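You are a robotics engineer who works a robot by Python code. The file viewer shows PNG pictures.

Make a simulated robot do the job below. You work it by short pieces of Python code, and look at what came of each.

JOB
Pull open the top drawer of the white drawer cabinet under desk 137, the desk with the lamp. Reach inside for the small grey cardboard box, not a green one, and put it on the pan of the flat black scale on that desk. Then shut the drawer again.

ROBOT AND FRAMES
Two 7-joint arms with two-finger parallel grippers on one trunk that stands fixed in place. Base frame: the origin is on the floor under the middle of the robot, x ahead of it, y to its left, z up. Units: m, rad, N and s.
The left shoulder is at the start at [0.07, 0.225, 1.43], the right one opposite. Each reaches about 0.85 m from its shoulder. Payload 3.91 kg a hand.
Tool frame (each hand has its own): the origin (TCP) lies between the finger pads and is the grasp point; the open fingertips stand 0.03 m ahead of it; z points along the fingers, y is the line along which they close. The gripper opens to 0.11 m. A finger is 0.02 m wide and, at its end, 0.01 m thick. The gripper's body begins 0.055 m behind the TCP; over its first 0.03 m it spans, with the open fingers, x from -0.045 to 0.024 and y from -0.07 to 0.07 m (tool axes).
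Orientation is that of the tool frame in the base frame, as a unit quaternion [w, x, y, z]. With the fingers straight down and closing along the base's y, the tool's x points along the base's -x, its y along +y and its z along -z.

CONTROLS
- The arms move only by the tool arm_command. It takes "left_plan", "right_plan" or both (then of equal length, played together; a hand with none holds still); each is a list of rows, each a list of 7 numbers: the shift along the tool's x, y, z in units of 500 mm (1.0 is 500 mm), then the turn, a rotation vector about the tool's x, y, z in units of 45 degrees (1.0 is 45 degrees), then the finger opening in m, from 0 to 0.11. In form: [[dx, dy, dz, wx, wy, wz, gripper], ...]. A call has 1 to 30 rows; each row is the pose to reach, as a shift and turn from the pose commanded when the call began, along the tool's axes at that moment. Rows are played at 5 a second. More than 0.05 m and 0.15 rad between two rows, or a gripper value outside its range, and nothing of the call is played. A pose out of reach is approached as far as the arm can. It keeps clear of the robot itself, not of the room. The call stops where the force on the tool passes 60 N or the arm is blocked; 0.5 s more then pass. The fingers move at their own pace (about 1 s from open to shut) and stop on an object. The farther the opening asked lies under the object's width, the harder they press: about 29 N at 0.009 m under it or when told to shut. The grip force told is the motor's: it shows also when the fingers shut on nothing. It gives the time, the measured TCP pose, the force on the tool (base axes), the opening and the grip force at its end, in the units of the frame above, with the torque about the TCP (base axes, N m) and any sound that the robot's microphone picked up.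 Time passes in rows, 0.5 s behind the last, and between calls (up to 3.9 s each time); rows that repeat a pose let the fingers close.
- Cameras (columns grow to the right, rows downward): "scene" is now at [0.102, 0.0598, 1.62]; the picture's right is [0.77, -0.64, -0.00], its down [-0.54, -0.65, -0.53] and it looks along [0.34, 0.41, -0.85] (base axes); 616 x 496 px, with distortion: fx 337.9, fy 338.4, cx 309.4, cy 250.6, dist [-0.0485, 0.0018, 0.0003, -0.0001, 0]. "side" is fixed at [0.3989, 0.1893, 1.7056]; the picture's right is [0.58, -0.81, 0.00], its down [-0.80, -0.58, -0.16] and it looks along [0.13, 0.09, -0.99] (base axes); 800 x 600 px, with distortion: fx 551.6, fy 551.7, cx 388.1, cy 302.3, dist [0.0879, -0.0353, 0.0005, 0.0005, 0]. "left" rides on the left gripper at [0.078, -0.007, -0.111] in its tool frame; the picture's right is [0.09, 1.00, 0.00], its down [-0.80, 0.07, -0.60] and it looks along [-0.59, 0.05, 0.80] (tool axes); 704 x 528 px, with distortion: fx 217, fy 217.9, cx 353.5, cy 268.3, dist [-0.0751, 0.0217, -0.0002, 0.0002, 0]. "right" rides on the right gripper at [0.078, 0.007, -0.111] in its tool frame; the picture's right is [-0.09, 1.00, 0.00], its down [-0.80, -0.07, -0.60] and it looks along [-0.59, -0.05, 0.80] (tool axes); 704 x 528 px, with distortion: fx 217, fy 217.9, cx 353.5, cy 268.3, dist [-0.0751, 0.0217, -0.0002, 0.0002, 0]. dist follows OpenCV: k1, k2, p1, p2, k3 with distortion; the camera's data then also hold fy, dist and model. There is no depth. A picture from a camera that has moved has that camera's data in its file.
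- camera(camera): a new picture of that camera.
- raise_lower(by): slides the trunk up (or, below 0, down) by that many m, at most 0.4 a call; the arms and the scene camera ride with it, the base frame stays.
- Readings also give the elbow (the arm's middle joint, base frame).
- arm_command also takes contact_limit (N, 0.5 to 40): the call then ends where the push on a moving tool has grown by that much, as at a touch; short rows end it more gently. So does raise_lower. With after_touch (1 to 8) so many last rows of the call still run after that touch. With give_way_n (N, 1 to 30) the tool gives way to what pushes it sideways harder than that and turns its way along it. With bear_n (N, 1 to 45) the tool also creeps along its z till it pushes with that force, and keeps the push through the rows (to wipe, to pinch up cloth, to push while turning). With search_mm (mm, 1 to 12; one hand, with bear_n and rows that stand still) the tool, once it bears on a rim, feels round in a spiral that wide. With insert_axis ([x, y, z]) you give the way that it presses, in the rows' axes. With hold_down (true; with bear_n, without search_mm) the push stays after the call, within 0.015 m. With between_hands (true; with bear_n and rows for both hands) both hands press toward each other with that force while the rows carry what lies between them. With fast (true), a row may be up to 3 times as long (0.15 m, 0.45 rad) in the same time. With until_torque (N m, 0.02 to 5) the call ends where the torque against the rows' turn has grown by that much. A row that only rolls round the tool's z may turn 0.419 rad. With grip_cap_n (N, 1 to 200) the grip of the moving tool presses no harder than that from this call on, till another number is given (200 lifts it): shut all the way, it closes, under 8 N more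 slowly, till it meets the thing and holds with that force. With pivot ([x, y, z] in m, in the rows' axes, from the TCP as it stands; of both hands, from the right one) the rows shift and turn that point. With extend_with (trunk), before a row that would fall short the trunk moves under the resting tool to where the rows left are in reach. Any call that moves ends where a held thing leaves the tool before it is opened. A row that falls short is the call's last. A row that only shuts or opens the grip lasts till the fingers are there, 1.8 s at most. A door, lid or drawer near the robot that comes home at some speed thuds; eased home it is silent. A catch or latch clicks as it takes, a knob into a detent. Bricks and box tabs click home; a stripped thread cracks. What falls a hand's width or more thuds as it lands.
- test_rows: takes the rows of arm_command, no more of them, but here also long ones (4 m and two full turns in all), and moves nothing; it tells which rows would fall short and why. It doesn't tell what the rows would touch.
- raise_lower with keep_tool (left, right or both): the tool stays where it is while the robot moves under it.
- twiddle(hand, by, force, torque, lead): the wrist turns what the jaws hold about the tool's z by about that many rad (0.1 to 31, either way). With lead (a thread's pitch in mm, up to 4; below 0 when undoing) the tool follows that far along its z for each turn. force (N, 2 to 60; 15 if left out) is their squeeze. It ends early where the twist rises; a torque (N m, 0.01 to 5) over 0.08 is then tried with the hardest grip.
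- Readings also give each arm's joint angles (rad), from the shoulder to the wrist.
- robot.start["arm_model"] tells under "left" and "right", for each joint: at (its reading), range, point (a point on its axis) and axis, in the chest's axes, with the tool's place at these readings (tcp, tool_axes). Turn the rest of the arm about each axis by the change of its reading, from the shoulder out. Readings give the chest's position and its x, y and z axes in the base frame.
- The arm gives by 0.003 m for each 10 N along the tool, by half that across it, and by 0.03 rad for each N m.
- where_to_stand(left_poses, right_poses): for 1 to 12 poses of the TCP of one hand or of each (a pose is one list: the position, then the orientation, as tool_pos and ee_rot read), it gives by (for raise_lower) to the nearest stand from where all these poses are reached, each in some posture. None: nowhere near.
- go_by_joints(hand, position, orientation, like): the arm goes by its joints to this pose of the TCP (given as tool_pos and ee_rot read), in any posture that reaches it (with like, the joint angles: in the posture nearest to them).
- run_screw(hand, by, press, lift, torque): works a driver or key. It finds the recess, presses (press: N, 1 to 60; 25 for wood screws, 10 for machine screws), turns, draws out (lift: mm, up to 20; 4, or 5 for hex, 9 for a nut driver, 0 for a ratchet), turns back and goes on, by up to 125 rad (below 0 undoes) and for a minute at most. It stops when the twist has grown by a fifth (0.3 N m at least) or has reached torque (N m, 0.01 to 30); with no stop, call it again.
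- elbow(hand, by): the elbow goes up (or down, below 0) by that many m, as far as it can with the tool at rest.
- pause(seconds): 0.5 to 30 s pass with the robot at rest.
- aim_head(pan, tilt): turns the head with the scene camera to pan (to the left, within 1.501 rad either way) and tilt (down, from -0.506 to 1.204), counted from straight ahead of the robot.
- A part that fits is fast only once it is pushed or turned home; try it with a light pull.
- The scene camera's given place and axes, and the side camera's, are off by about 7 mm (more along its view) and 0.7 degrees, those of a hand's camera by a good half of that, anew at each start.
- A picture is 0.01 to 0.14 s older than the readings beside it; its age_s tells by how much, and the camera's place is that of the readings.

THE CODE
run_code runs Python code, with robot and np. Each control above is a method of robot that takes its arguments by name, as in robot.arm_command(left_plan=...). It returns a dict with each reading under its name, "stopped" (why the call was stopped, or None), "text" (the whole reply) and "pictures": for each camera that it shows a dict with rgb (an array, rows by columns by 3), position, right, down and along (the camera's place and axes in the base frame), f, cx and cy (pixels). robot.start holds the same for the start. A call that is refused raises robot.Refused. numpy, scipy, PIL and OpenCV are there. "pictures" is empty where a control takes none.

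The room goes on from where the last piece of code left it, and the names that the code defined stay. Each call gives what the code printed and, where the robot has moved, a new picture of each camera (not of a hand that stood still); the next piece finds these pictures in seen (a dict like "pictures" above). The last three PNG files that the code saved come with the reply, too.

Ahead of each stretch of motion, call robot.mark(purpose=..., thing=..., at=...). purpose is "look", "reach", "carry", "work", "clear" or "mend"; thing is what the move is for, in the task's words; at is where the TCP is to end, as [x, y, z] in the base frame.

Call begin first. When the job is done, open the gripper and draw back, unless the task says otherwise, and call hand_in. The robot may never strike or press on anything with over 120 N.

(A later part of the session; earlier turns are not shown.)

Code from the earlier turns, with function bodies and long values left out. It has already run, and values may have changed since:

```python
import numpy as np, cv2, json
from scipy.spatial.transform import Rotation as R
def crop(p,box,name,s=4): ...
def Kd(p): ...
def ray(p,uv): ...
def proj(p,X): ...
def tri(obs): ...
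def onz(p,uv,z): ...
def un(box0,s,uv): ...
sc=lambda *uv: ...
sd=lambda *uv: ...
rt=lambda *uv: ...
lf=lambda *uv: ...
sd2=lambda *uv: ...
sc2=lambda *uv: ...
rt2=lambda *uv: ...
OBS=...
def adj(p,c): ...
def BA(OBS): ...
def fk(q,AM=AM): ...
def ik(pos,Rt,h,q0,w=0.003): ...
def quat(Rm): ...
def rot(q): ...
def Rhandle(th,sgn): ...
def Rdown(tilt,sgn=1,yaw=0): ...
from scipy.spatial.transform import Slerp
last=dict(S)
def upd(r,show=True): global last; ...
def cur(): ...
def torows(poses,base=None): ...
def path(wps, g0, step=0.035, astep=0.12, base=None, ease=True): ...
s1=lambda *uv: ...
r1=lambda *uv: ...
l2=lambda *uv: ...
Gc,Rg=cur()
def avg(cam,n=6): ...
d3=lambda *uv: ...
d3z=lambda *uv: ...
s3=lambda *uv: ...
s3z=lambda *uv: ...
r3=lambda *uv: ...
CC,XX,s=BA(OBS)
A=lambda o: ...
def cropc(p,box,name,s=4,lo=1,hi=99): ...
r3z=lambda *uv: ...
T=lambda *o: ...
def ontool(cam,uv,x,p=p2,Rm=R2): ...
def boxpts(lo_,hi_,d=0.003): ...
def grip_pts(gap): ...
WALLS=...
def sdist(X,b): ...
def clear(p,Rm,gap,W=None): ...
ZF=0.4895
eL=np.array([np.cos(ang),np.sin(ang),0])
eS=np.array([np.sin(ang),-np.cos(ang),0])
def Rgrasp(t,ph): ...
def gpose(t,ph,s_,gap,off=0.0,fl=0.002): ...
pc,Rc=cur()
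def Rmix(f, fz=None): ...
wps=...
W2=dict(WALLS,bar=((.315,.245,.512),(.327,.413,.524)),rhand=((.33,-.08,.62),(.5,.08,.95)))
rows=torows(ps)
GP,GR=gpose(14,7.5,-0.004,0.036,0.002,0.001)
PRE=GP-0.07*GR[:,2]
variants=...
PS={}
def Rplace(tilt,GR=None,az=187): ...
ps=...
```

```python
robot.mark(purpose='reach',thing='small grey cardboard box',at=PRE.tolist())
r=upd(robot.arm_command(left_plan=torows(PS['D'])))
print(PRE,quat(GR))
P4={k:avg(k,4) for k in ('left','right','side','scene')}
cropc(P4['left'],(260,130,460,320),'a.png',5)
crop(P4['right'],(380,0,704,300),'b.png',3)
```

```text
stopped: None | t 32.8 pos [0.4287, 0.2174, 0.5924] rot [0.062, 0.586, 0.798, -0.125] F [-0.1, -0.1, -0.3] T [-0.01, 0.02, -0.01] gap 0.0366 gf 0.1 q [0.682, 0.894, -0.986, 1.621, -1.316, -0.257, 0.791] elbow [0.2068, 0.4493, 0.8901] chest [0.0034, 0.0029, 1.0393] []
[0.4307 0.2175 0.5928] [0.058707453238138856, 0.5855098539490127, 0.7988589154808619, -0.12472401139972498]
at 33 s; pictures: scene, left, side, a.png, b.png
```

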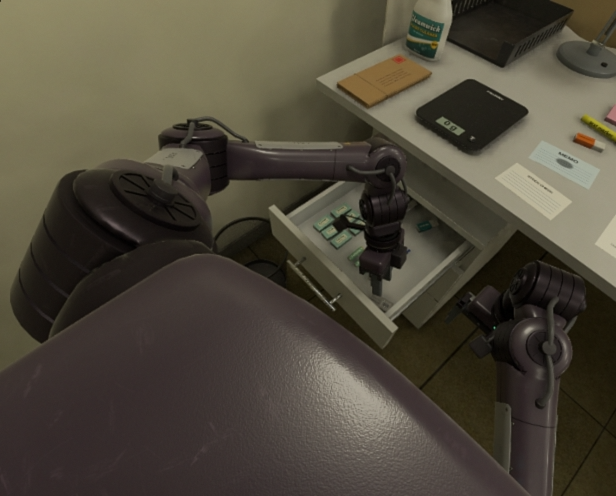

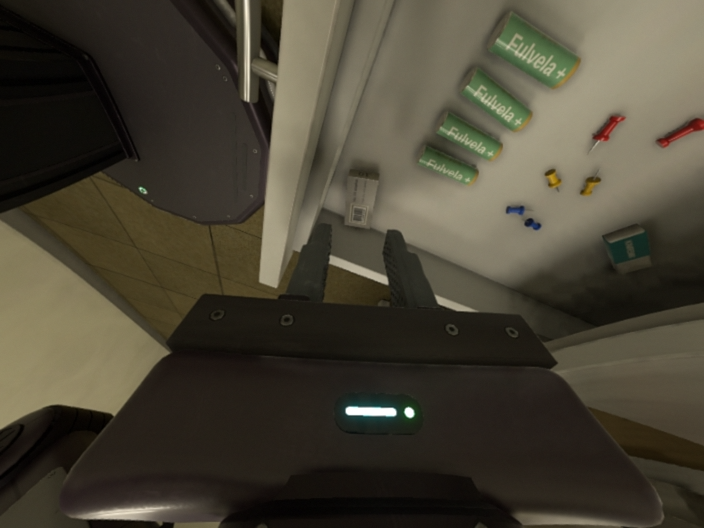

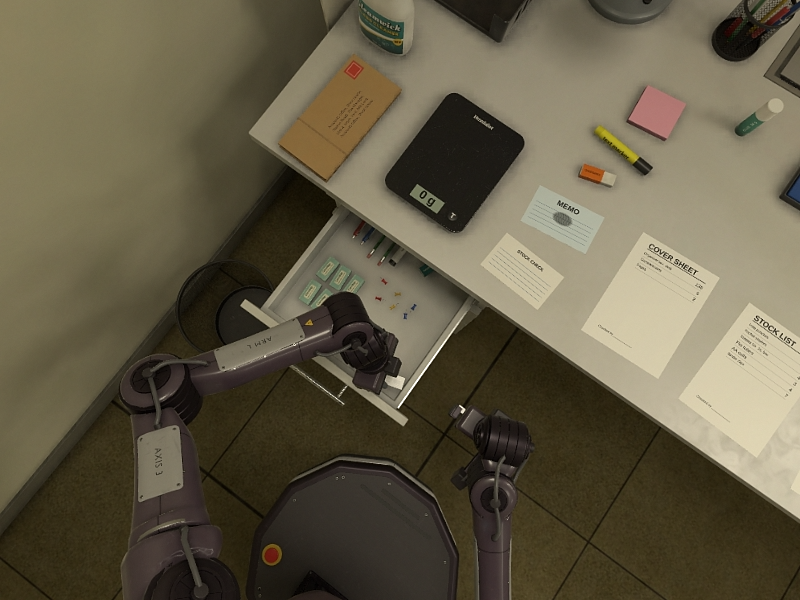

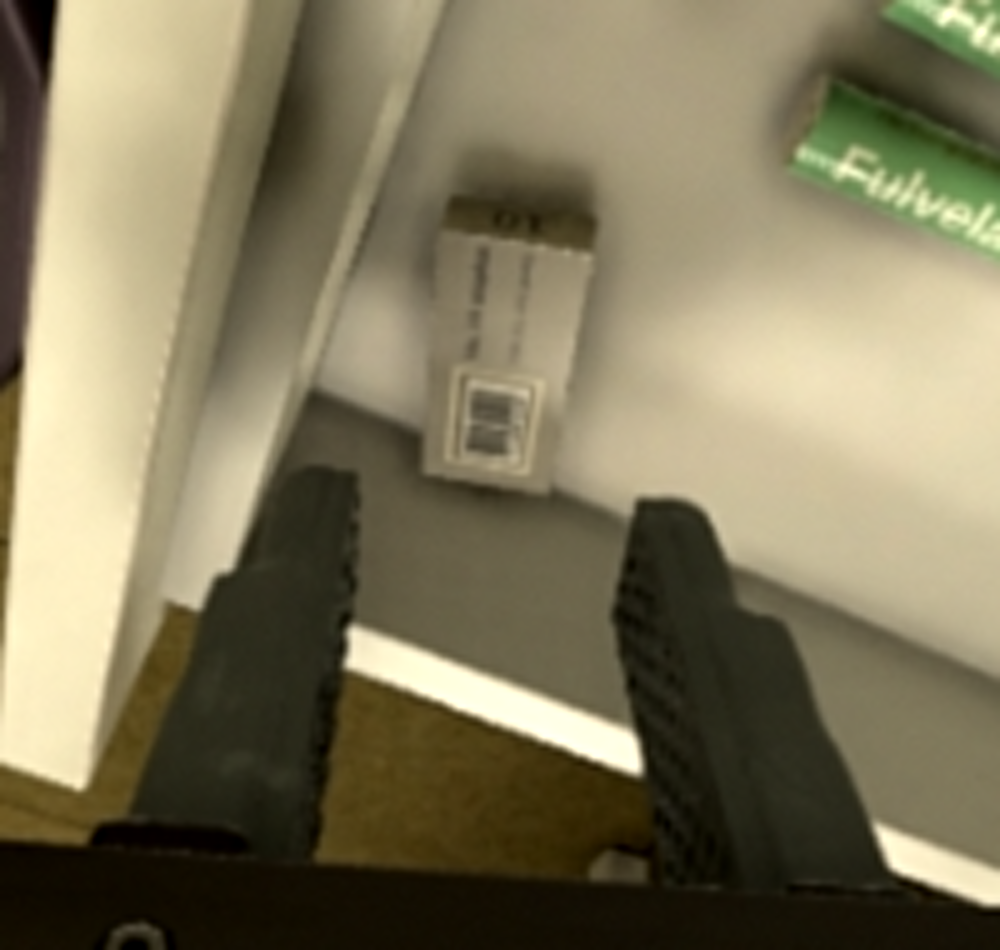

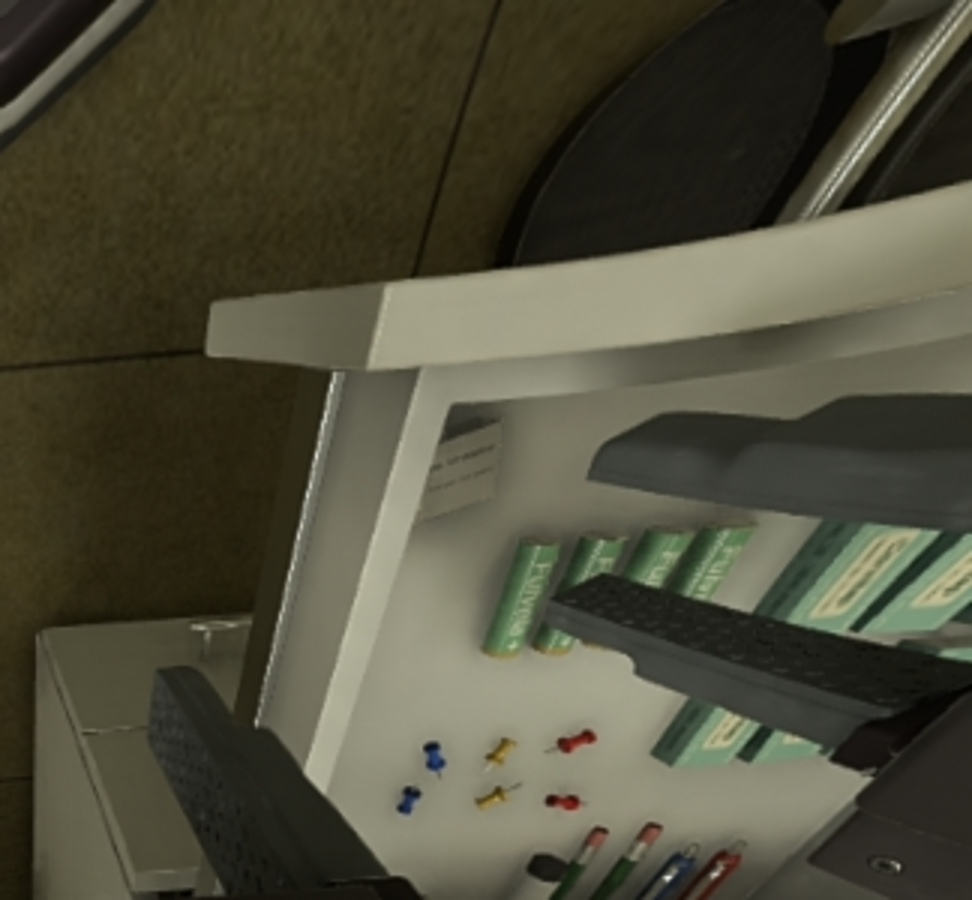

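```python
l4=lambda *uv:(P4['left'],un((260,130),5,uv))
r4=lambda *uv:(P4['right'],un((380,0),3,uv))
print('NL',T(l4(441,228),d3z(252,441),r3z(694,451)),onz(*A(l4(441,228)),0.5025))
print('FL',T(l4(594,252),d3z(314,278),r3z(678,672)),onz(*A(l4(594,252)),0.5025))
print('FR',T(l4(550,493),d3z(636,396)),onz(*A(l4(550,493)),0.5025))
print('NR',T(l4(421,474),d3z(581,557)),onz(*A(l4(421,474)),0.5025))
print('NL bottom',T(l4(450,196),r3z(622,438)))
print('panel corner',T(l4(87,792),r3(367,250),d3(714,897)))
print('floor corner',onz(*A(l4(312,390)),ZF))
print('pins',T((P4['left'],(515.5,210.5)),*OBS['pinB1']),T((P4['left'],(609,127)),*OBS['pinR1']))
pc,Rc=cur();g=last['left_finger_gap']
for sy in (-1,1):
    for sx in (1,-1):
        X=pc+Rc@np.array([sx*.01,sy*g/2,.03])
        print(sy,sx,X,(proj(adj(P4['left'],CC['left']),X)[0]-(260,130)+.5)*5,(proj(adj(P4['right'],CC['right']),X)[0]-(380,0)+.5)*3)
print('tip far +x',T(l4(637,500),r4(603,574)),'far -x',T(l4(612,610),r4(549,598)))
print('tip near +x',ontool(*A(l4(358,473)),0.01,pc,Rc),ontool(*A(l4(637,500)),0.01,pc,Rc))
```

```text
NL (array([0.4027, 0.2158, 0.5018]), [0.0009, 0.0007, 0.0002]) [0.4036 0.2161 0.5025]
FL (array([0.428 , 0.2234, 0.5025]), [0.0011, 0.0008, 0.0007]) [0.429  0.2239 0.5025]
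FR (array([0.4435, 0.1723, 0.5028]), [0.0011, 0.0011]) [0.4446 0.1723 0.5025]
NR (array([0.4181, 0.1646, 0.5035]), [0.0005, 0.0005]) [0.4187 0.1638 0.5025]
NL bottom (array([0.4027, 0.2155, 0.4896]), [0.0005, 0.0005])
panel corner (array([0.3783, 0.1202, 0.5739]), [0.0005, 0.0001, 0.0006])
floor corner [0.3914 0.1628 0.4895]
pins (array([0.5536, 0.2517, 0.4949]), [0.0019, 0.0009, 0.0002, 0.0013]) (array([0.5501, 0.3238, 0.4943]), [0.0014, 0.0006, 0.0003, 0.0007])
-1 1 [0.4068 0.2133 0.5634] [381.7639 469.4623] [646.4703 460.7351]
-1 -1 [0.4129 0.1949 0.5683] [375.4742 593.829 ] [582.5427 493.4496]
1 1 [0.4416 0.2236 0.5588] [644.3714 492.57  ] [602.2377 577.4519]
1 -1 [0.4477 0.2052 0.5637] [619.5367 613.6625] [547.9491 605.4468]
tip far +x (array([0.4407, 0.2227, 0.5597]), [0.0004, 0.0004]) far -x (array([0.4461, 0.2051, 0.5634]), [0.0005, 0.0005])
tip near +x [ 0.01   -0.0213  0.0281] [0.01   0.017  0.0273]
at 33 s; pictures: none, as the robot has not moved
```

```python
BC=np.array([0.4238,0.1942,0.496])
GP,GR=gpose(14,7.5,-0.004,0.036,0.0015,0.001)
robot.mark(purpose='reach',thing='small grey cardboard box',at=GP.tolist())
ps=path([(GP-0.05*GR[:,2],GR,0.036),(GP,GR,0.036)],0.036,step=0.012)
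r=upd(robot.arm_command(left_plan=torows(ps),contact_limit=4))
print(GP)
P5=r['pictures']
if r['stopped'] is None:
    r=upd(robot.arm_command(left_plan=[[0,0,0,0,0,0,0.0]],grip_cap_n=12))
if 'left' in P5: cropc(P5['left'],(260,160,460,320),'a.png',5)
cropc(avg('left',4),(260,160,460,320),'b.png',5)
crop(avg('right',2),(380,0,704,300),'c.png',3)
```

```text
stopped: None | t 36.0 pos [0.4274, 0.1988, 0.5261] rot [0.057, 0.586, 0.799, -0.125] F [0.3, -1.0, -0.1] T [-0.02, 0.03, -0.03] gap 0.0366 gf 0.1 q [0.679, 0.794, -1.133, 1.45, -1.15, -0.271, 0.696] elbow [0.2159, 0.4246, 0.8729] chest [0.0035, 0.0028, 1.0391] []
[0.428  0.199  0.5254]
stopped: None | t 37.3 pos [0.4278, 0.1983, 0.5258] rot [0.056, 0.586, 0.799, -0.124] F [-1.1, 0.5, 1.0] T [0.0, -0.03, -0.01] gap 0.0269 gf 11.2 q [0.681, 0.791, -1.133, 1.447, -1.15, -0.272, 0.698] elbow [0.2159, 0.4246, 0.8729] chest [0.0035, 0.0028, 1.0391] []
at 37 s; pictures: scene, left, side, b.png, c.png
```

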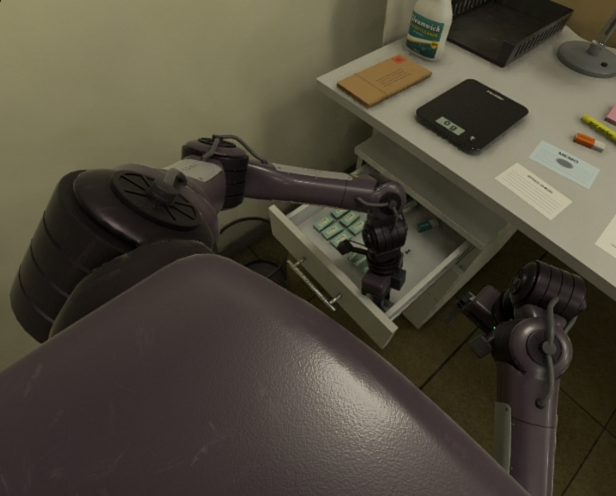

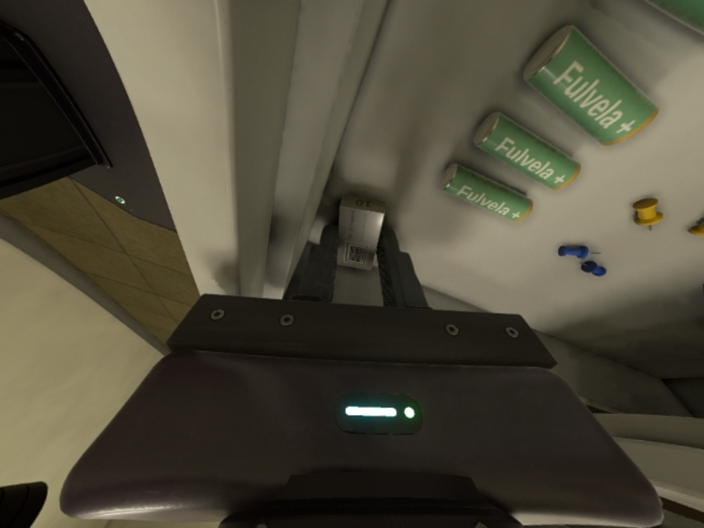

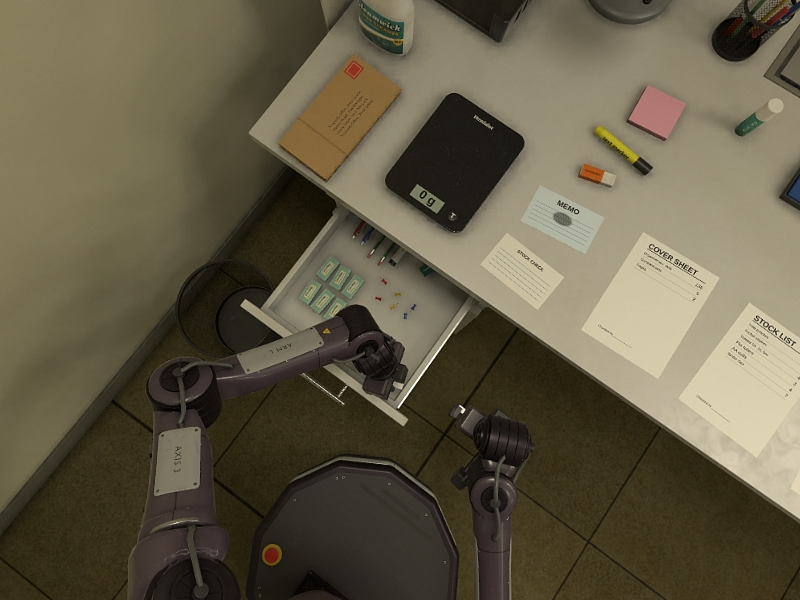

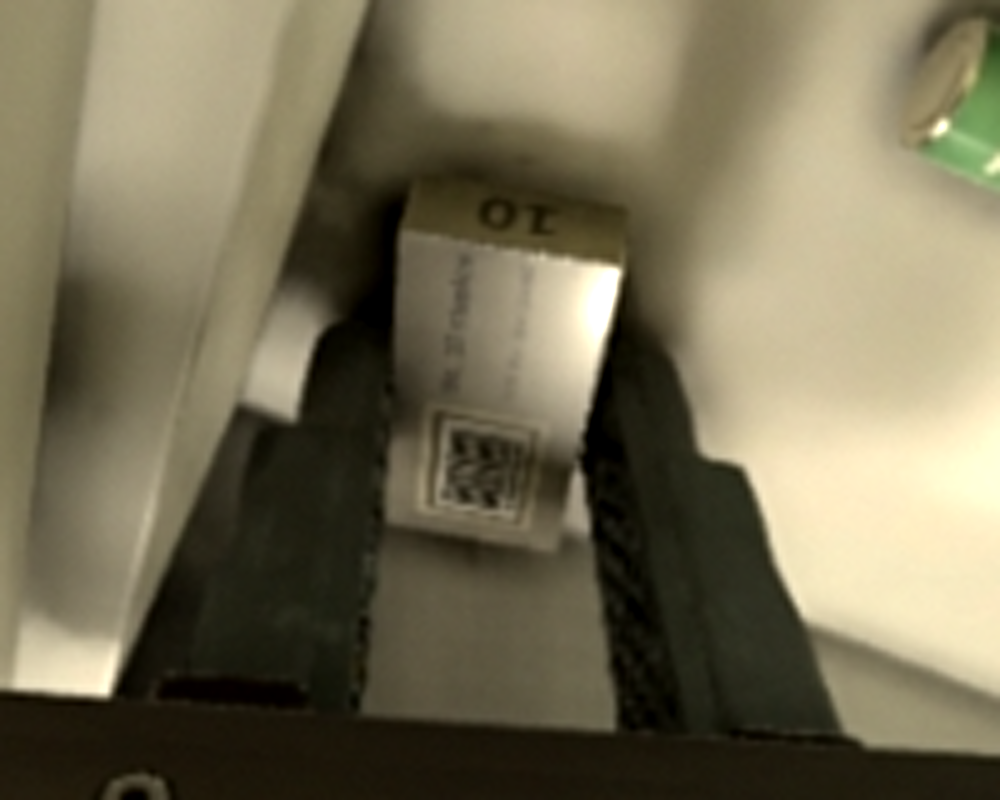

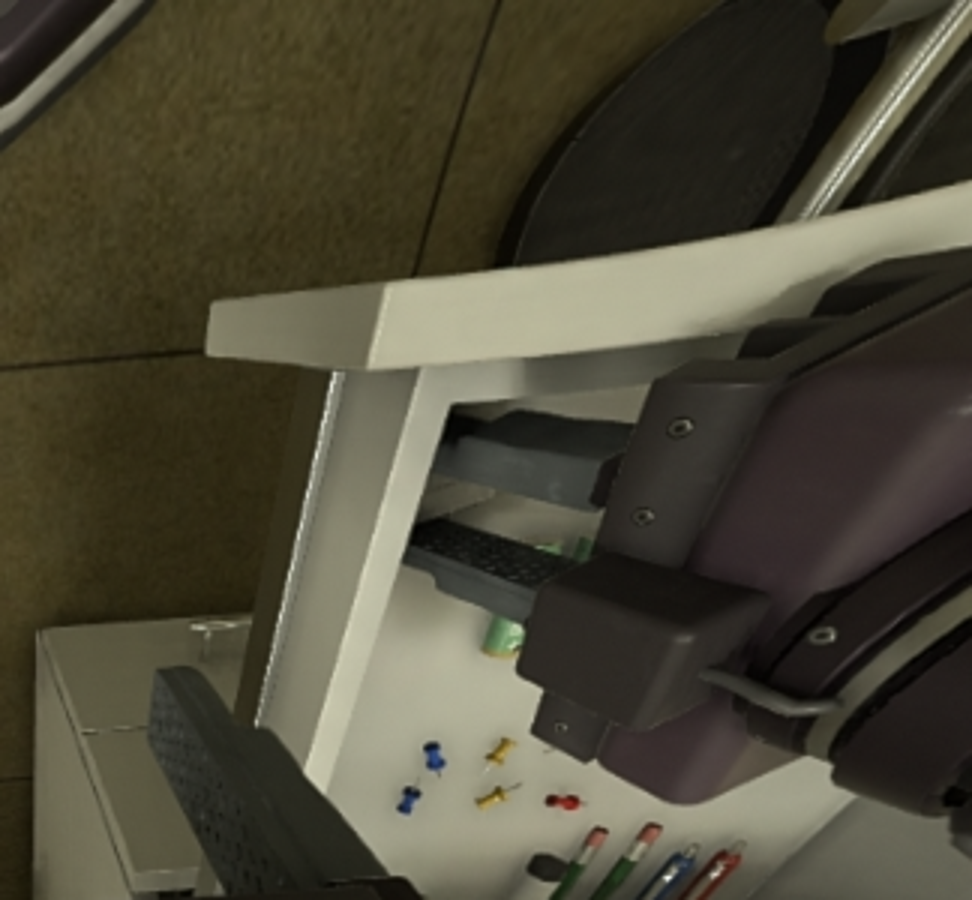

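```python
pc,Rc=cur()
# box in the tool frame
Rb=np.stack([eL,-eS,[0,0,1.]],1);bc=np.array([0.4245,0.1945,0.496])
box_t=(boxpts((-.0267,-.013,-.0065),(.0267,.013,.0065))@Rb.T+bc-pc)@Rc
bc_t=Rc.T@(bc-pc)
ZS=0.766
W3=dict(W2,desk=((.615,-.5,.72),(1.4,.67,.752)),scale=((.685,.24,.75),(.91,.415,ZS)),cab=((.655,.12,.04),(1.2,.54,.6)))
def Rcarry(f,tilt,az1=187):
    w=-Rc[:,2];a0=np.degrees(np.arctan2(w[1],w[0]))
    return Rplace(tilt,Rc,a0+(az1-a0)*f)
def plan(tilt,x,y=0.325):
    Rp=Rcarry(1,tilt);p=np.array([x,y,0.78])-Rp@bc_t
    p[2]+=ZS-(box_t@Rp.T+p)[:,2].min()
    w=[(pc-0.06*Rc[:,2],Rc,0),([.45,.24,.66],Rcarry(.25,17),0),([.50,.265,.76],Rcarry(.6,23),0),([.58,.29,.84],Rcarry(.9,28),0),([.69,.31,.85],Rcarry(1,26),0),(p+[0,0,.022],Rp,0)]
    return path(w,0,step=0.028,astep=0.125),p,Rp
for tilt,x in ((21,0.775),(23,0.785),(25,0.79)):
    ps,PP,RP=plan(tilt,x)
    mins={}
    for p,Rm,g in ps[1:]:
        for a,b in clear(p,Rm,0.027,W3).items():
            if a!='floor': mins[a]=min(mins.get(a,99),b)
        for a,b in W3.items(): mins['box-'+a]=min(mins.get('box-'+a,999),round(float(1000*sdist(box_t@Rm.T+p,b))))
    print(tilt,x,len(ps),PP,mins,'finger above pan',(grip_pts(.027)['fing']@RP.T+PP)[:,2].min()-ZS,(grip_pts(.04)['fing']@RP.T+PP)[:,2].min()-ZS)
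    print(robot.test_rows(left_plan=torows(ps+[(PP-[0,0,.005],RP,0)]))['text'])
```

```text
21 0.775 25 [0.7676 0.3265 0.8045] {'fing-front': 12.7, 'box-front': 16, 'box-panel': 28, 'box-right': 13, 'box-batt': 33, 'box-bar': 82, 'box-rhand': 114, 'box-desk': 36, 'box-scale': 22, 'box-cab': 170} finger above pan 0.0032348905736149236 0.002090019905320206
every row is in reach
23 0.785 25 [0.7766 0.3264 0.8052] {'fing-front': 12.7, 'box-front': 16, 'box-panel': 28, 'box-right': 13, 'box-batt': 33, 'box-bar': 82, 'box-rhand': 114, 'box-desk': 36, 'box-scale': 22, 'box-cab': 170} finger above pan 0.0037075462298421513 0.0024592855838646566
every row is in reach
25 0.79 25 [0.7806 0.3263 0.8059] {'fing-front': 12.8, 'box-front': 16, 'box-panel': 28, 'box-right': 13, 'box-batt': 34, 'box-bar': 82, 'box-rhand': 114, 'box-desk': 36, 'box-scale': 22, 'box-cab': 170} finger above pan 0.004175684812092073 0.0028255550017490805
every row is in reach
at 37 s; pictures: scene, side
```

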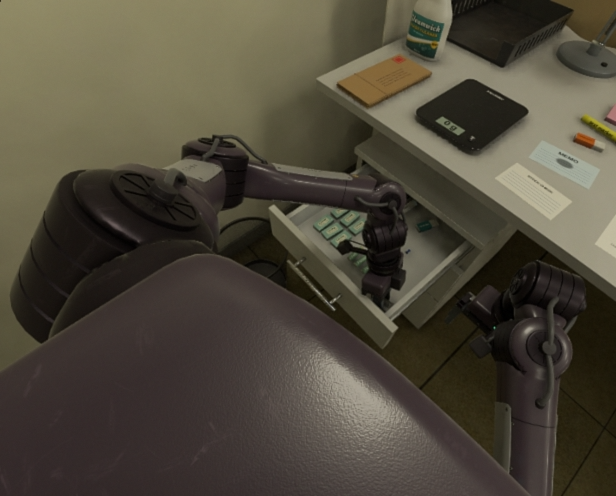

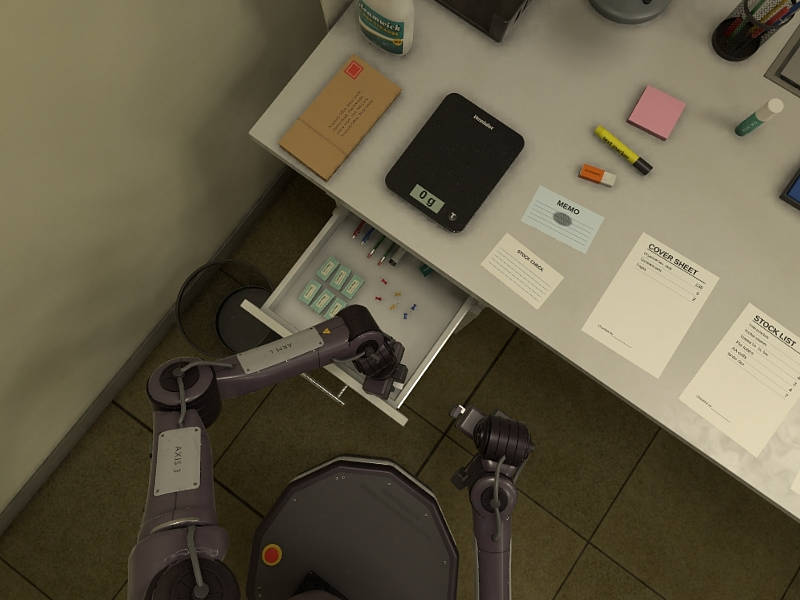

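```python
ps,PP,RP=plan(23.5,0.785)
robot.mark(purpose='carry',thing='small grey cardboard box',at=PP.tolist())
r=upd(robot.arm_command(left_plan=torows(ps)))
P6={k:avg(k,4) for k in ('left','side','scene')}
cropc(P6['left'],(260,160,460,320),'a.png',5)
crop(P6['scene'],(400,40,540,170),'b.png',7)
```

```text
stopped: None | t 43.4 pos [0.7778, 0.3303, 0.8263] rot [0.2, -0.305, 0.93, -0.041] F [0.4, 0.2, -0.2] T [0.0, 0.0, -0.03] gap 0.027 gf 10.9 q [1.515, 0.253, -0.469, 0.093, -0.888, -0.93, 1.408] elbow [0.3609, 0.2891, 1.0404] chest [0.0056, 0.0009, 1.0386] []
at 43 s; pictures: scene, left, side, a.png, b.png
```

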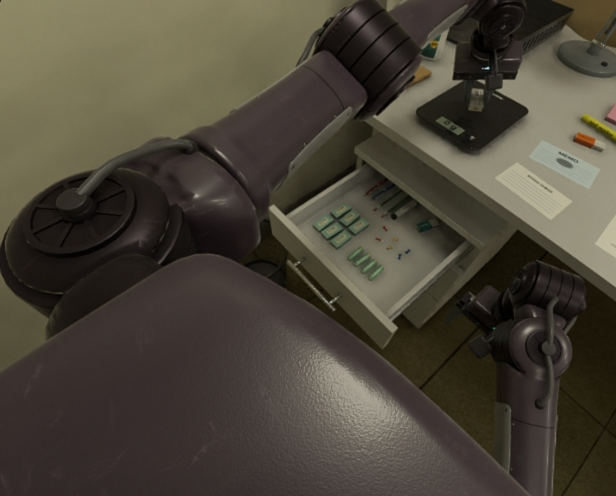

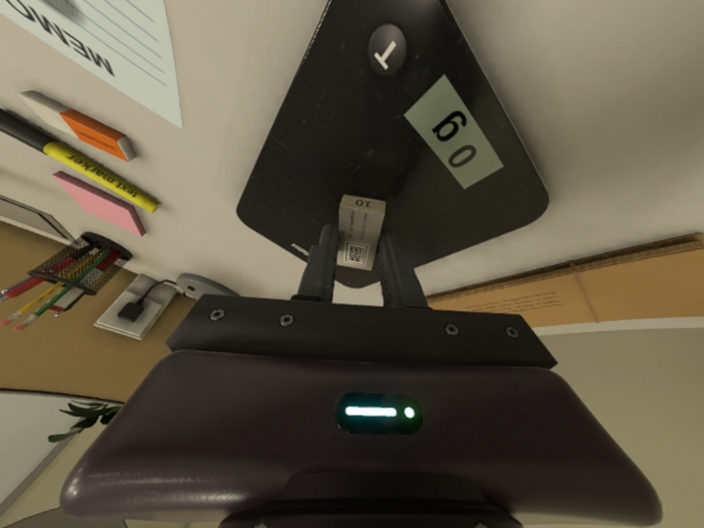

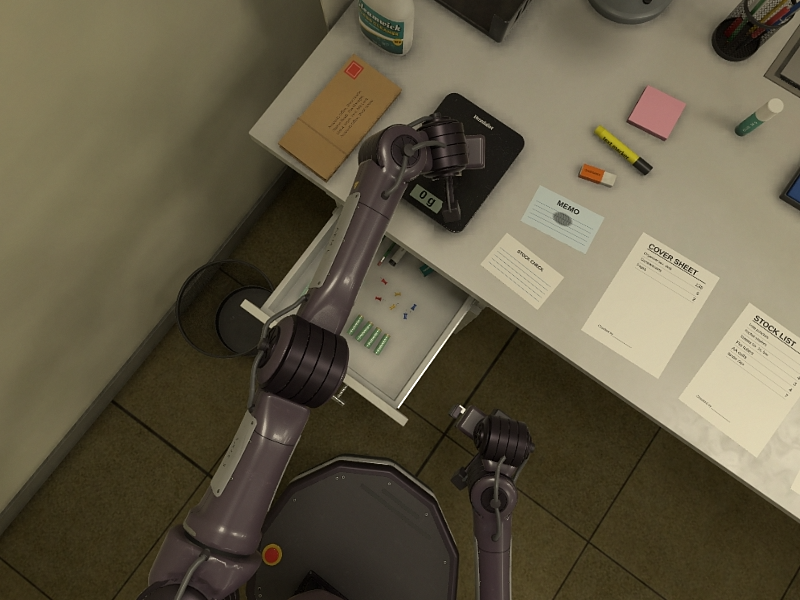

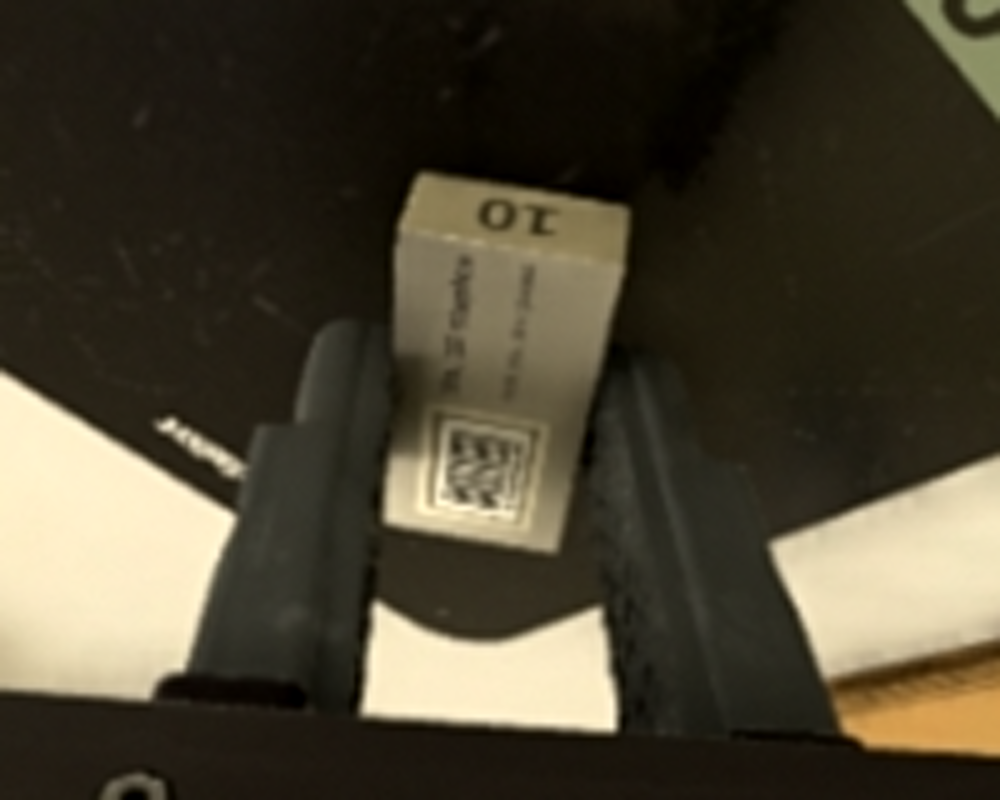

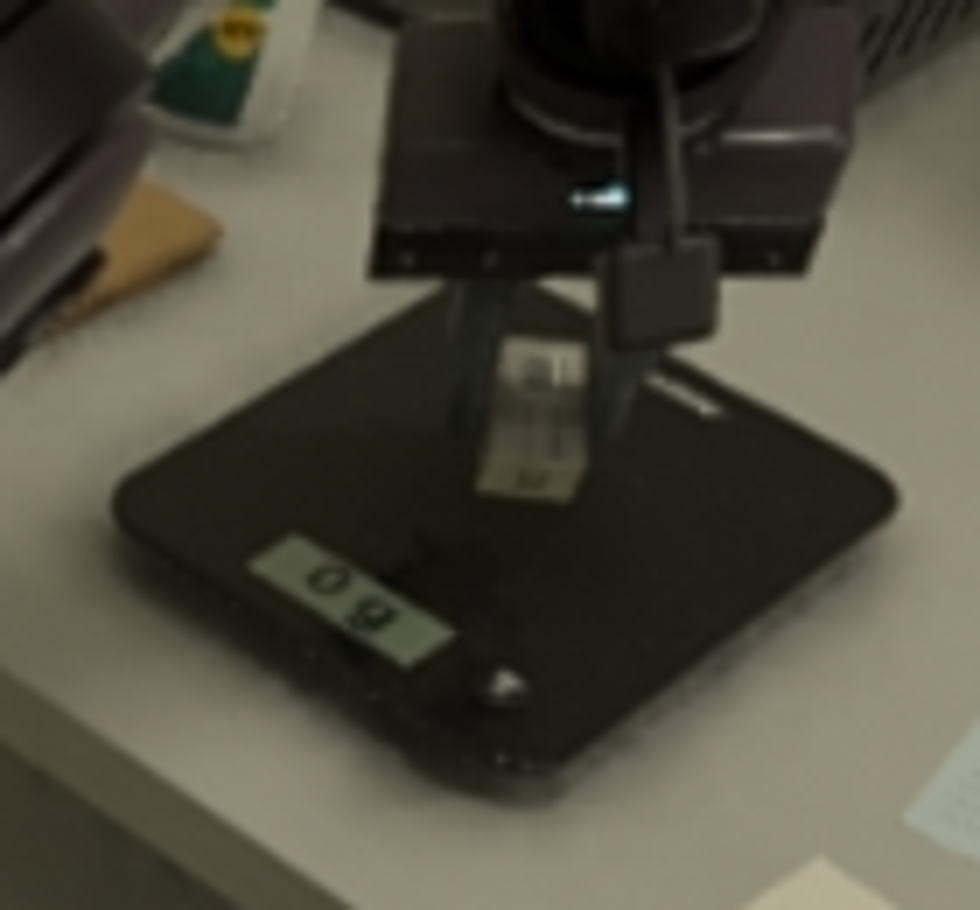

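```python
zs=[]
for k,uv in (('disp1',(503.5,166)),('disp2',(464,189)),('disp3',(403.5,115)),('disp4',(444.5,73.5))):
    X=T((P6['left'],uv),*OBS[k]);print(k,X);zs.append(X[0][2])
pc,Rc=cur()
zs=float(np.mean(zs));drop=(box_t@Rc.T+pc)[:,2].min()-zs;print(zs,drop)
assert 0.012<drop<0.03
tgt=pc+[-0.002,0,-(drop+0.003)]
robot.mark(purpose='carry',thing='small grey cardboard box',at=tgt.tolist())
fr=[.2,.4,.56,.68,.77,.84,.9,.95,1]
ps=[(pc+(tgt-pc)*f,Rc,0) for f in fr]
r=upd(robot.arm_command(left_plan=torows(ps),contact_limit=2.5))
cropc(avg('left',3),(260,160,460,320),'a.png',5)
crop(avg('scene',3),(400,40,540,170),'b.png',7)
```

```text
disp1 (array([0.7005, 0.3606, 0.764 ]), [0.001, 0.0008, 0.0007, 0.0001])
disp2 (array([0.7245, 0.3607, 0.7657]), [0.0012, 0.0013, 0.001, 0.0003])
disp3 (array([0.7253, 0.2993, 0.7642]), [0.0006, 0.0009, 0.0003])
disp4 (array([0.7007, 0.2993, 0.7634]), [0.0003, 0.0003, 0.0004])
0.7643249999999999 0.0225453636620917
stopped: stopped in row 8 (left hand): the force on the tool changed by as much as was asked; the commanded pose now lies on the row's line, as far along as the tool got | t 45.4 pos [0.776, 0.3284, 0.8054] rot [0.2, -0.305, 0.93, -0.041] F [-0.4, 0.6, 0.5] T [0.03, 0.04, 0.01] gap 0.027 gf 10.4 q [1.372, 0.284, -0.344, 0.284, -0.85, -1.035, 1.374] elbow [0.3578, 0.3035, 0.9997] chest [0.0054, 0.0008, 1.0382] []
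at 45 s; pictures: scene, left, side, a.png, b.png
```

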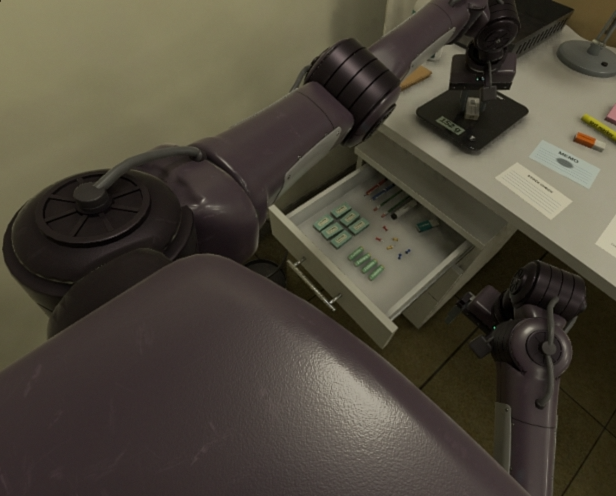

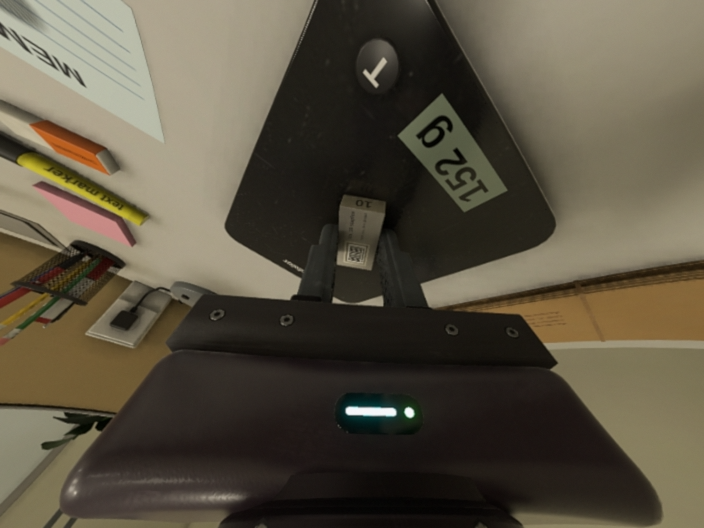

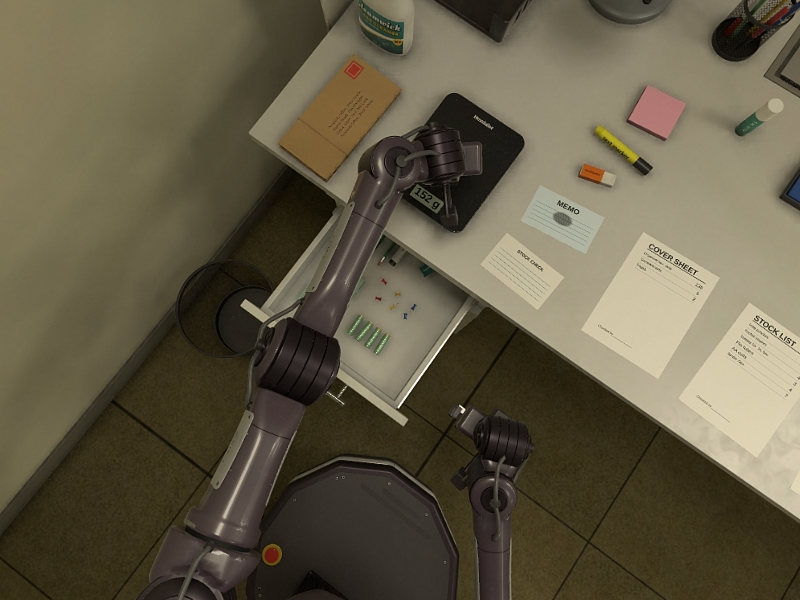

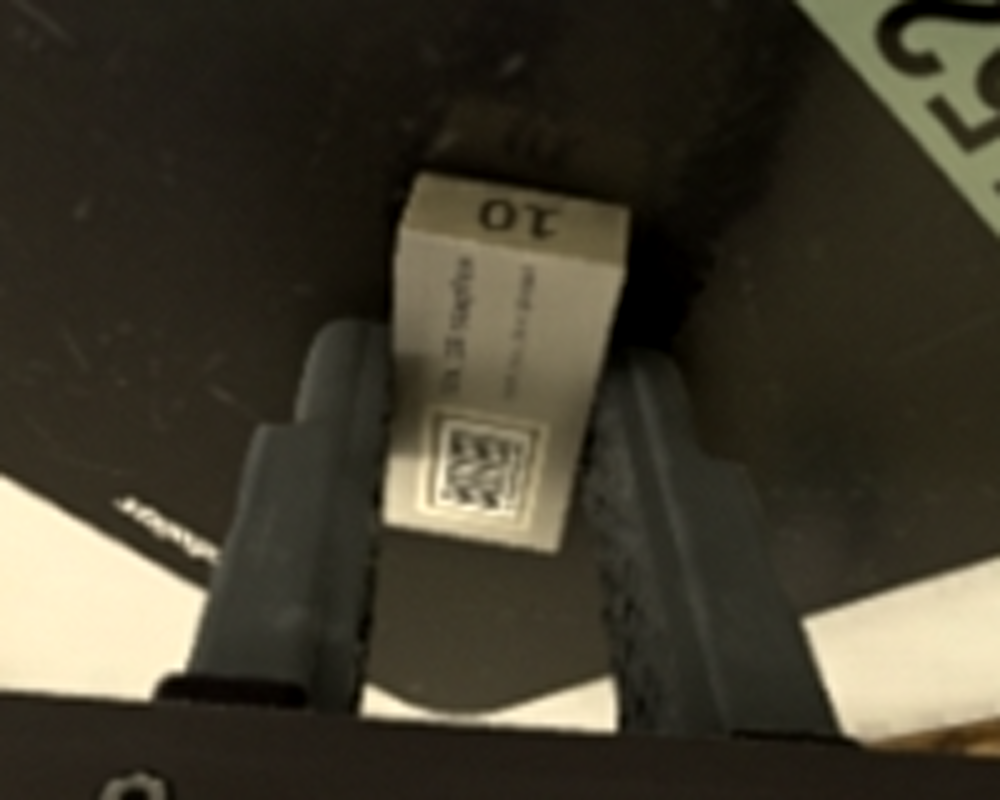

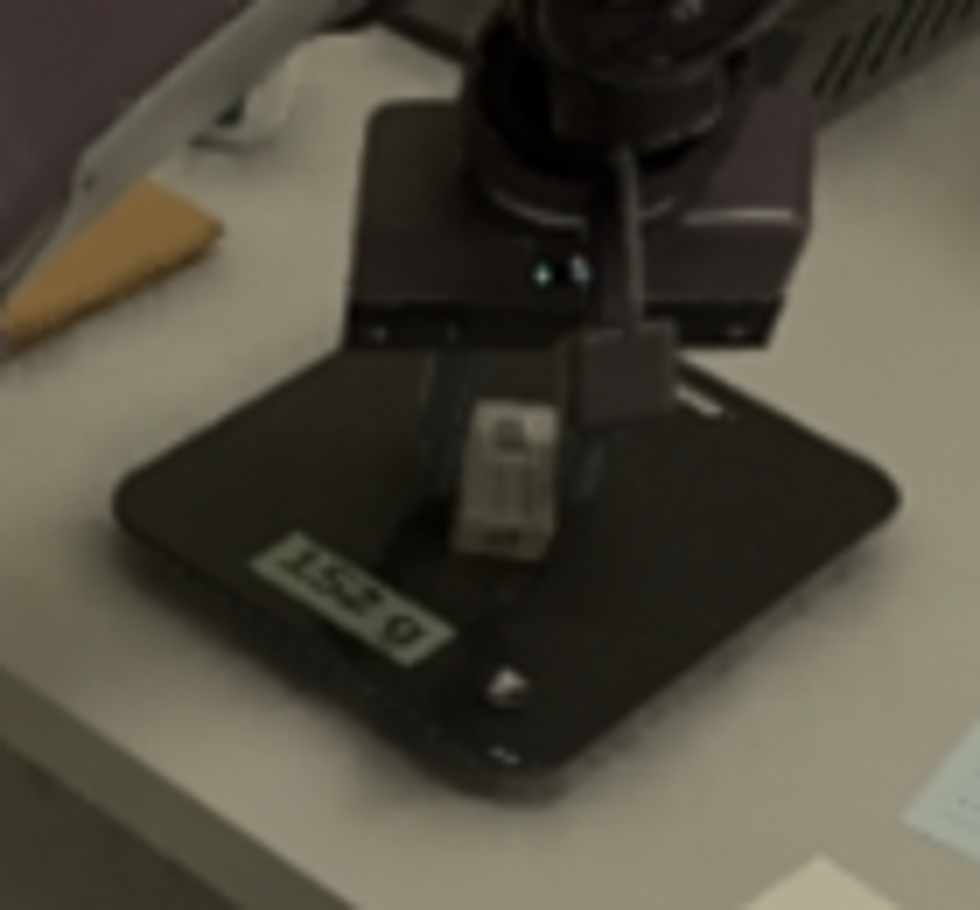

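```python
pc,Rc=cur()
G2=np.array([0.311,0.3289,0.5212])
sl=Slerp([0,1],R.from_matrix([Rc,Rg]));Rs=lambda f:sl(f).as_matrix()
print(np.degrees(R.from_matrix(Rc.T@Rg).magnitude()))
UP=pc-0.05*Rc[:,2]+[-0.01,0,0]
ps1=[(pc,Rc,0.042)]+path([(UP,Rc,0.042)],0.042,step=0.02)
def back(base=None):
    w=[([.64,.33,.84],Rs(.25),.042),([.51,.33,.76],Rs(.6),.042),([.38,.33,.665],Rs(.88),.042),([.29,.329,.595],Rs(.97),.04),(G2-0.04*Rg[:,2],Rg,.04)]
    return path(w,0.042,step=0.035,base=base)
ps2=back((UP,Rc))
for p,Rm,g in ps1+ps2: print(p.round(3),{a:b for a,b in clear(p,Rm,g,W3).items() if a!='floor'})
print(len(ps1+ps2),robot.test_rows(left_plan=torows(ps1+ps2+[(G2,Rg,.036),(Gc,Rg,0)]))['text'])
```

```text
70.13895651400202
[0.776 0.328 0.805] {'fing-desk': 16.3, 'fing-scale': 2.3}
[0.771 0.328 0.812] {'fing-scale': 9.3}
[0.763 0.327 0.825] {}
[0.755 0.327 0.838] {}
[0.749 0.326 0.847] {}
[0.746 0.326 0.851] {}
[0.727 0.327 0.851] {}
[0.692 0.329 0.848] {}
[0.659 0.33  0.843] {}
[0.628 0.33  0.837] {}
[0.598 0.33  0.824] {}
[0.569 0.33  0.805] {}
[0.541 0.33  0.783] {}
[0.513 0.33  0.762] {}
[0.485 0.33  0.743] {}
[0.458 0.33  0.723] {}
[0.431 0.33  0.703] {}
[0.404 0.33  0.683] {}
[0.377 0.33  0.663] {}
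[0.346 0.33  0.643] {}
[0.316 0.329 0.624] {}
[0.294 0.329 0.601] {}
[0.281 0.329 0.573] {}
[0.275 0.329 0.549] {'fing-bar': 19.4}
[0.274 0.329 0.536] {}
25 left hand would fall short: row 12, 13, 14, 15, 16, 17, 18, 19, 20, 21, 22, 23, 24, 25, 26, 27 (row 12: the arm would meet the robot's body; short by 0.01 m and 0.035 rad; another posture of the arm reaches the last pose; with extend_with the robot looks for a place from which the rows are in reach)
at 45 s; pictures: scene, side
```

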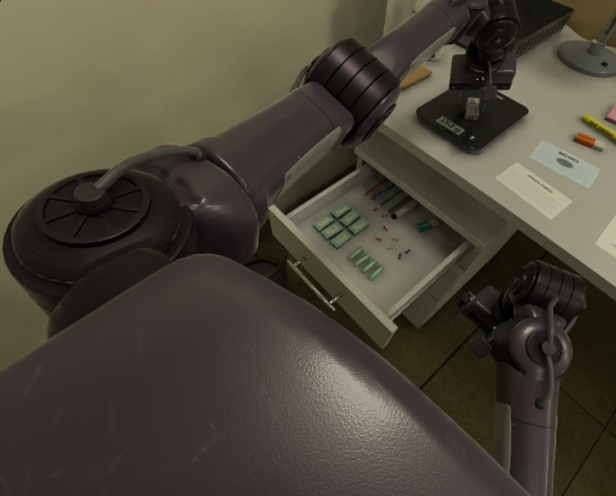

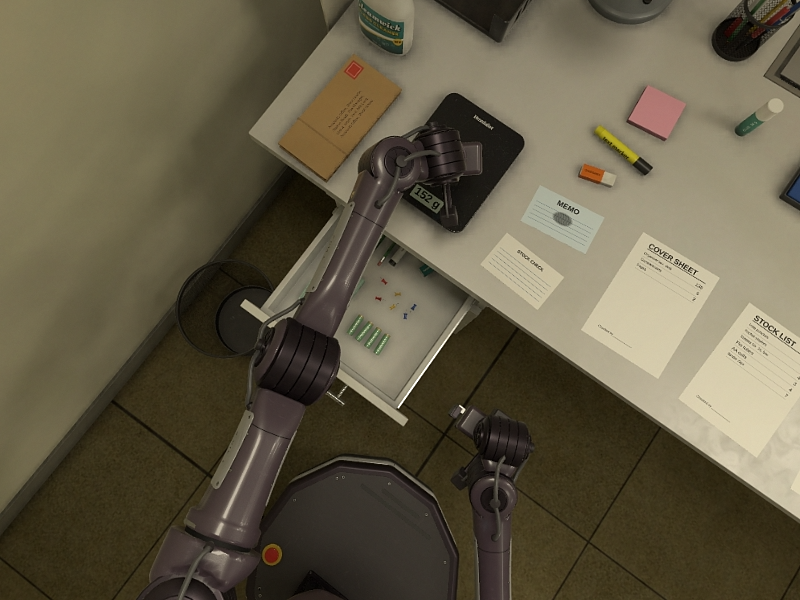

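```python
def Rmix2(f,fz,yaw=0):
    z0,z1=Rc[:,2],Rg[:,2];ax=np.cross(z0,z1);a=np.arccos(z0@z1);ax/=np.linalg.norm(ax)
    R1=R.from_rotvec(ax*a).as_matrix()@Rc
    roll=R.from_matrix(R1.T@Rg).as_rotvec()[2]
    return R.from_euler('z',yaw,degrees=True).as_matrix()@R.from_rotvec(ax*a*fz).as_matrix()@Rc@R.from_euler('z',roll*f).as_matrix()
E=(G2-0.04*Rg[:,2],Rg,.04)
U=(UP,Rc,.042)
V={
'a':[U,([.64,.33,.83],Rmix2(0,.1),.042),([.52,.33,.74],Rmix2(.1,.35),.042),([.39,.33,.655],Rmix2(.5,.7),.042),([.29,.329,.595],Rmix2(.9,.95),.04),E],
'b':[U,([.64,.36,.83],Rmix2(.1,.1,-10),.042),([.52,.38,.74],Rmix2(.3,.35,-15),.042),([.39,.36,.655],Rmix2(.65,.7,-10),.042),([.29,.335,.595],Rmix2(.95,.95,-3),.04),E],
'c':[U,([.64,.33,.83],Rmix2(.2,.2,-12),.042),([.52,.33,.73],Rmix2(.5,.55,-20),.042),([.39,.33,.65],Rmix2(.8,.85,-12),.042),([.29,.329,.595],Rmix2(.97,.97,-3),.04),E],
'd':[U,([.64,.37,.83],Rmix2(.2,.2),.042),([.52,.40,.73],Rmix2(.5,.55),.042),([.39,.37,.65],Rmix2(.8,.85),.042),([.29,.335,.595],Rmix2(.97,.97),.04),E],
}
for k,w in V.items():
    ps=[(pc,Rc,0.042)]+path(w,0.042,step=0.032);PS[k]=ps
    mins={}
    for p,Rm,g in ps[2:]:
        for a,b in clear(p,Rm,g,W3).items():
            if a!='floor': mins[a]=min(mins.get(a,99),b)
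    print(k,len(ps),mins,robot.test_rows(left_plan=torows((ps+[(G2,Rg,.036),(Gc,Rg,0)])[:30]))['text'])
```

```text
a 23 {'fing-panel': 17.0, 'fing-bar': 19.7} every row is in reach
b 23 {'fing-panel': 17.2, 'fing-bar': 19.6} left hand would fall short: row 10, 11, 12, 13, 14, 15, 16, 17, 18, 19, 20, 21, 22, 23, 24, 25 (row 10: the arm would meet the robot's body; short by 0.01 m and 0.017 rad; another posture of the arm reaches the last pose; with extend_with the robot looks for a place from which the rows are in reach)
c 23 {'fing-desk': 18.9, 'fing-panel': 14.3, 'fing-bar': 19.7} left hand would fall short: row 9, 10, 11, 12, 13, 14, 15, 16, 17, 18, 19, 20, 21, 22, 23, 24, 25 (row 9: the arm would meet the robot's body; short by 0.021 m and 0.052 rad; another posture of the arm reaches the last pose; with extend_with the robot looks for a place from which the rows are in reach)
d 24 {'fing-desk': 17.5, 'fing-panel': 14.9, 'fing-bar': 19.7} left hand would fall short: row 16 (row 16: the arm would meet the robot's body; short by 0.009 m and 0.017 rad; another posture of the arm reaches the last pose; with extend_with the robot looks for a place from which the rows are in reach)
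at 45 s; pictures: scene, side
```

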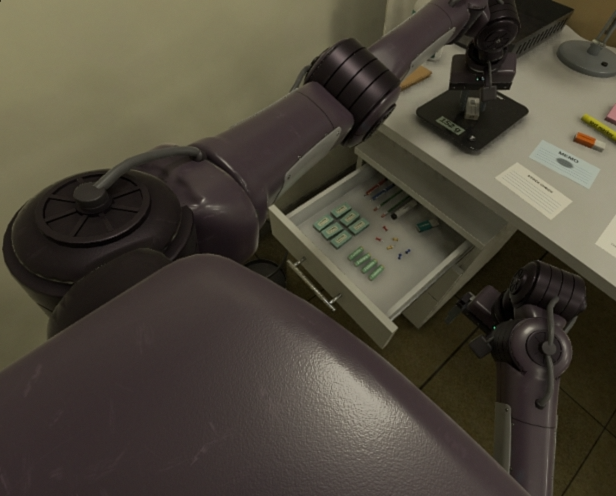

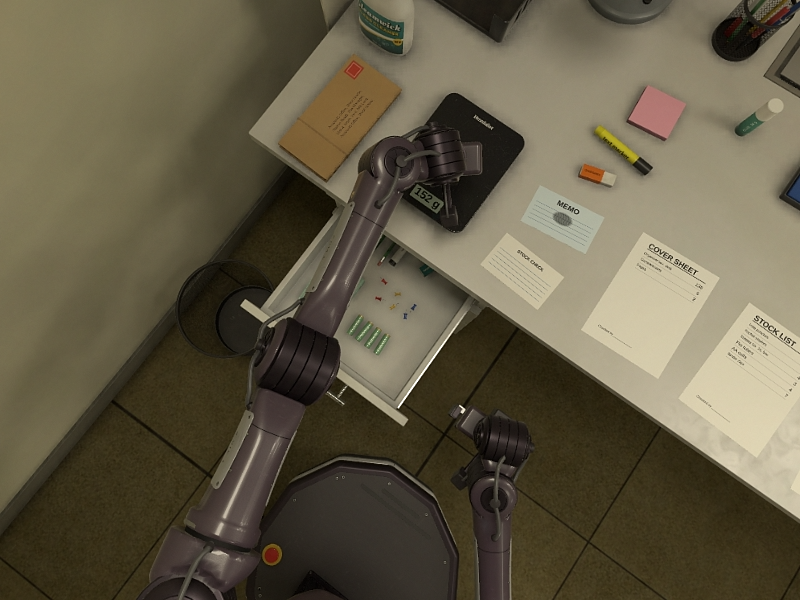

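```python
robot.mark(purpose='clear',thing='small grey cardboard box',at=UP.tolist())
r=upd(robot.arm_command(left_plan=torows(ps1)))
w=[([.64,.335,.835],Rmix2(0,.08,2),.042),([.52,.34,.745],Rmix2(.1,.33,3),.042),([.39,.335,.665],Rmix2(.5,.7,2),.042),([.284,.329,.602],Rmix2(.9,.95),.04),E]
ps=path(w,0.042,step=0.032)
print([{a:b for a,b in clear(p,Rm,g,W3).items() if a!='floor'} for p,Rm,g in ps])
t=robot.test_rows(left_plan=torows(ps+[(G2,Rg,.036),(Gc,Rg,0)]))['text'];print(t)
if 'every row is in reach' in t and r['stopped'] is None:
    robot.mark(purpose='reach',thing='handle of the top drawer',at=G2.tolist())
    r=upd(robot.arm_command(left_plan=torows(ps)))
```

```text
stopped: None | t 47.5 pos [0.7446, 0.3264, 0.8519] rot [0.2, -0.305, 0.93, -0.041] F [0.2, 0.3, -0.6] T [0.01, 0.02, 0.01] gap 0.0418 gf 0.0 q [1.314, 0.349, -0.264, 0.553, -1.218, -1.171, 1.71] elbow [0.3492, 0.3241, 0.9866] chest [0.0055, 0.0009, 1.0381] []
[{}, {}, {}, {}, {}, {}, {}, {}, {}, {}, {}, {}, {}, {}, {}, {}, {}, {}, {}, {}, {}]
every row is in reach
stopped: stopped in row 15 (right hand): the arm was blocked (arm near the robot's body); the commanded pose is now the measured one | t 51.3 pos [0.4009, 0.3328, 0.6714] rot [0.39, -0.47, 0.762, -0.214] F [-0.2, -0.5, 0.5] T [0.02, 0.0, 0.02] gap 0.0418 gf 0.1 q [-0.571, -0.138, 0.518, 2.238, -0.597, -0.649, 1.299] elbow [-0.0769, 0.1947, 0.7779] chest [0.0017, 0.0008, 1.0397] []
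at 51 s; pictures: scene, left, side
```

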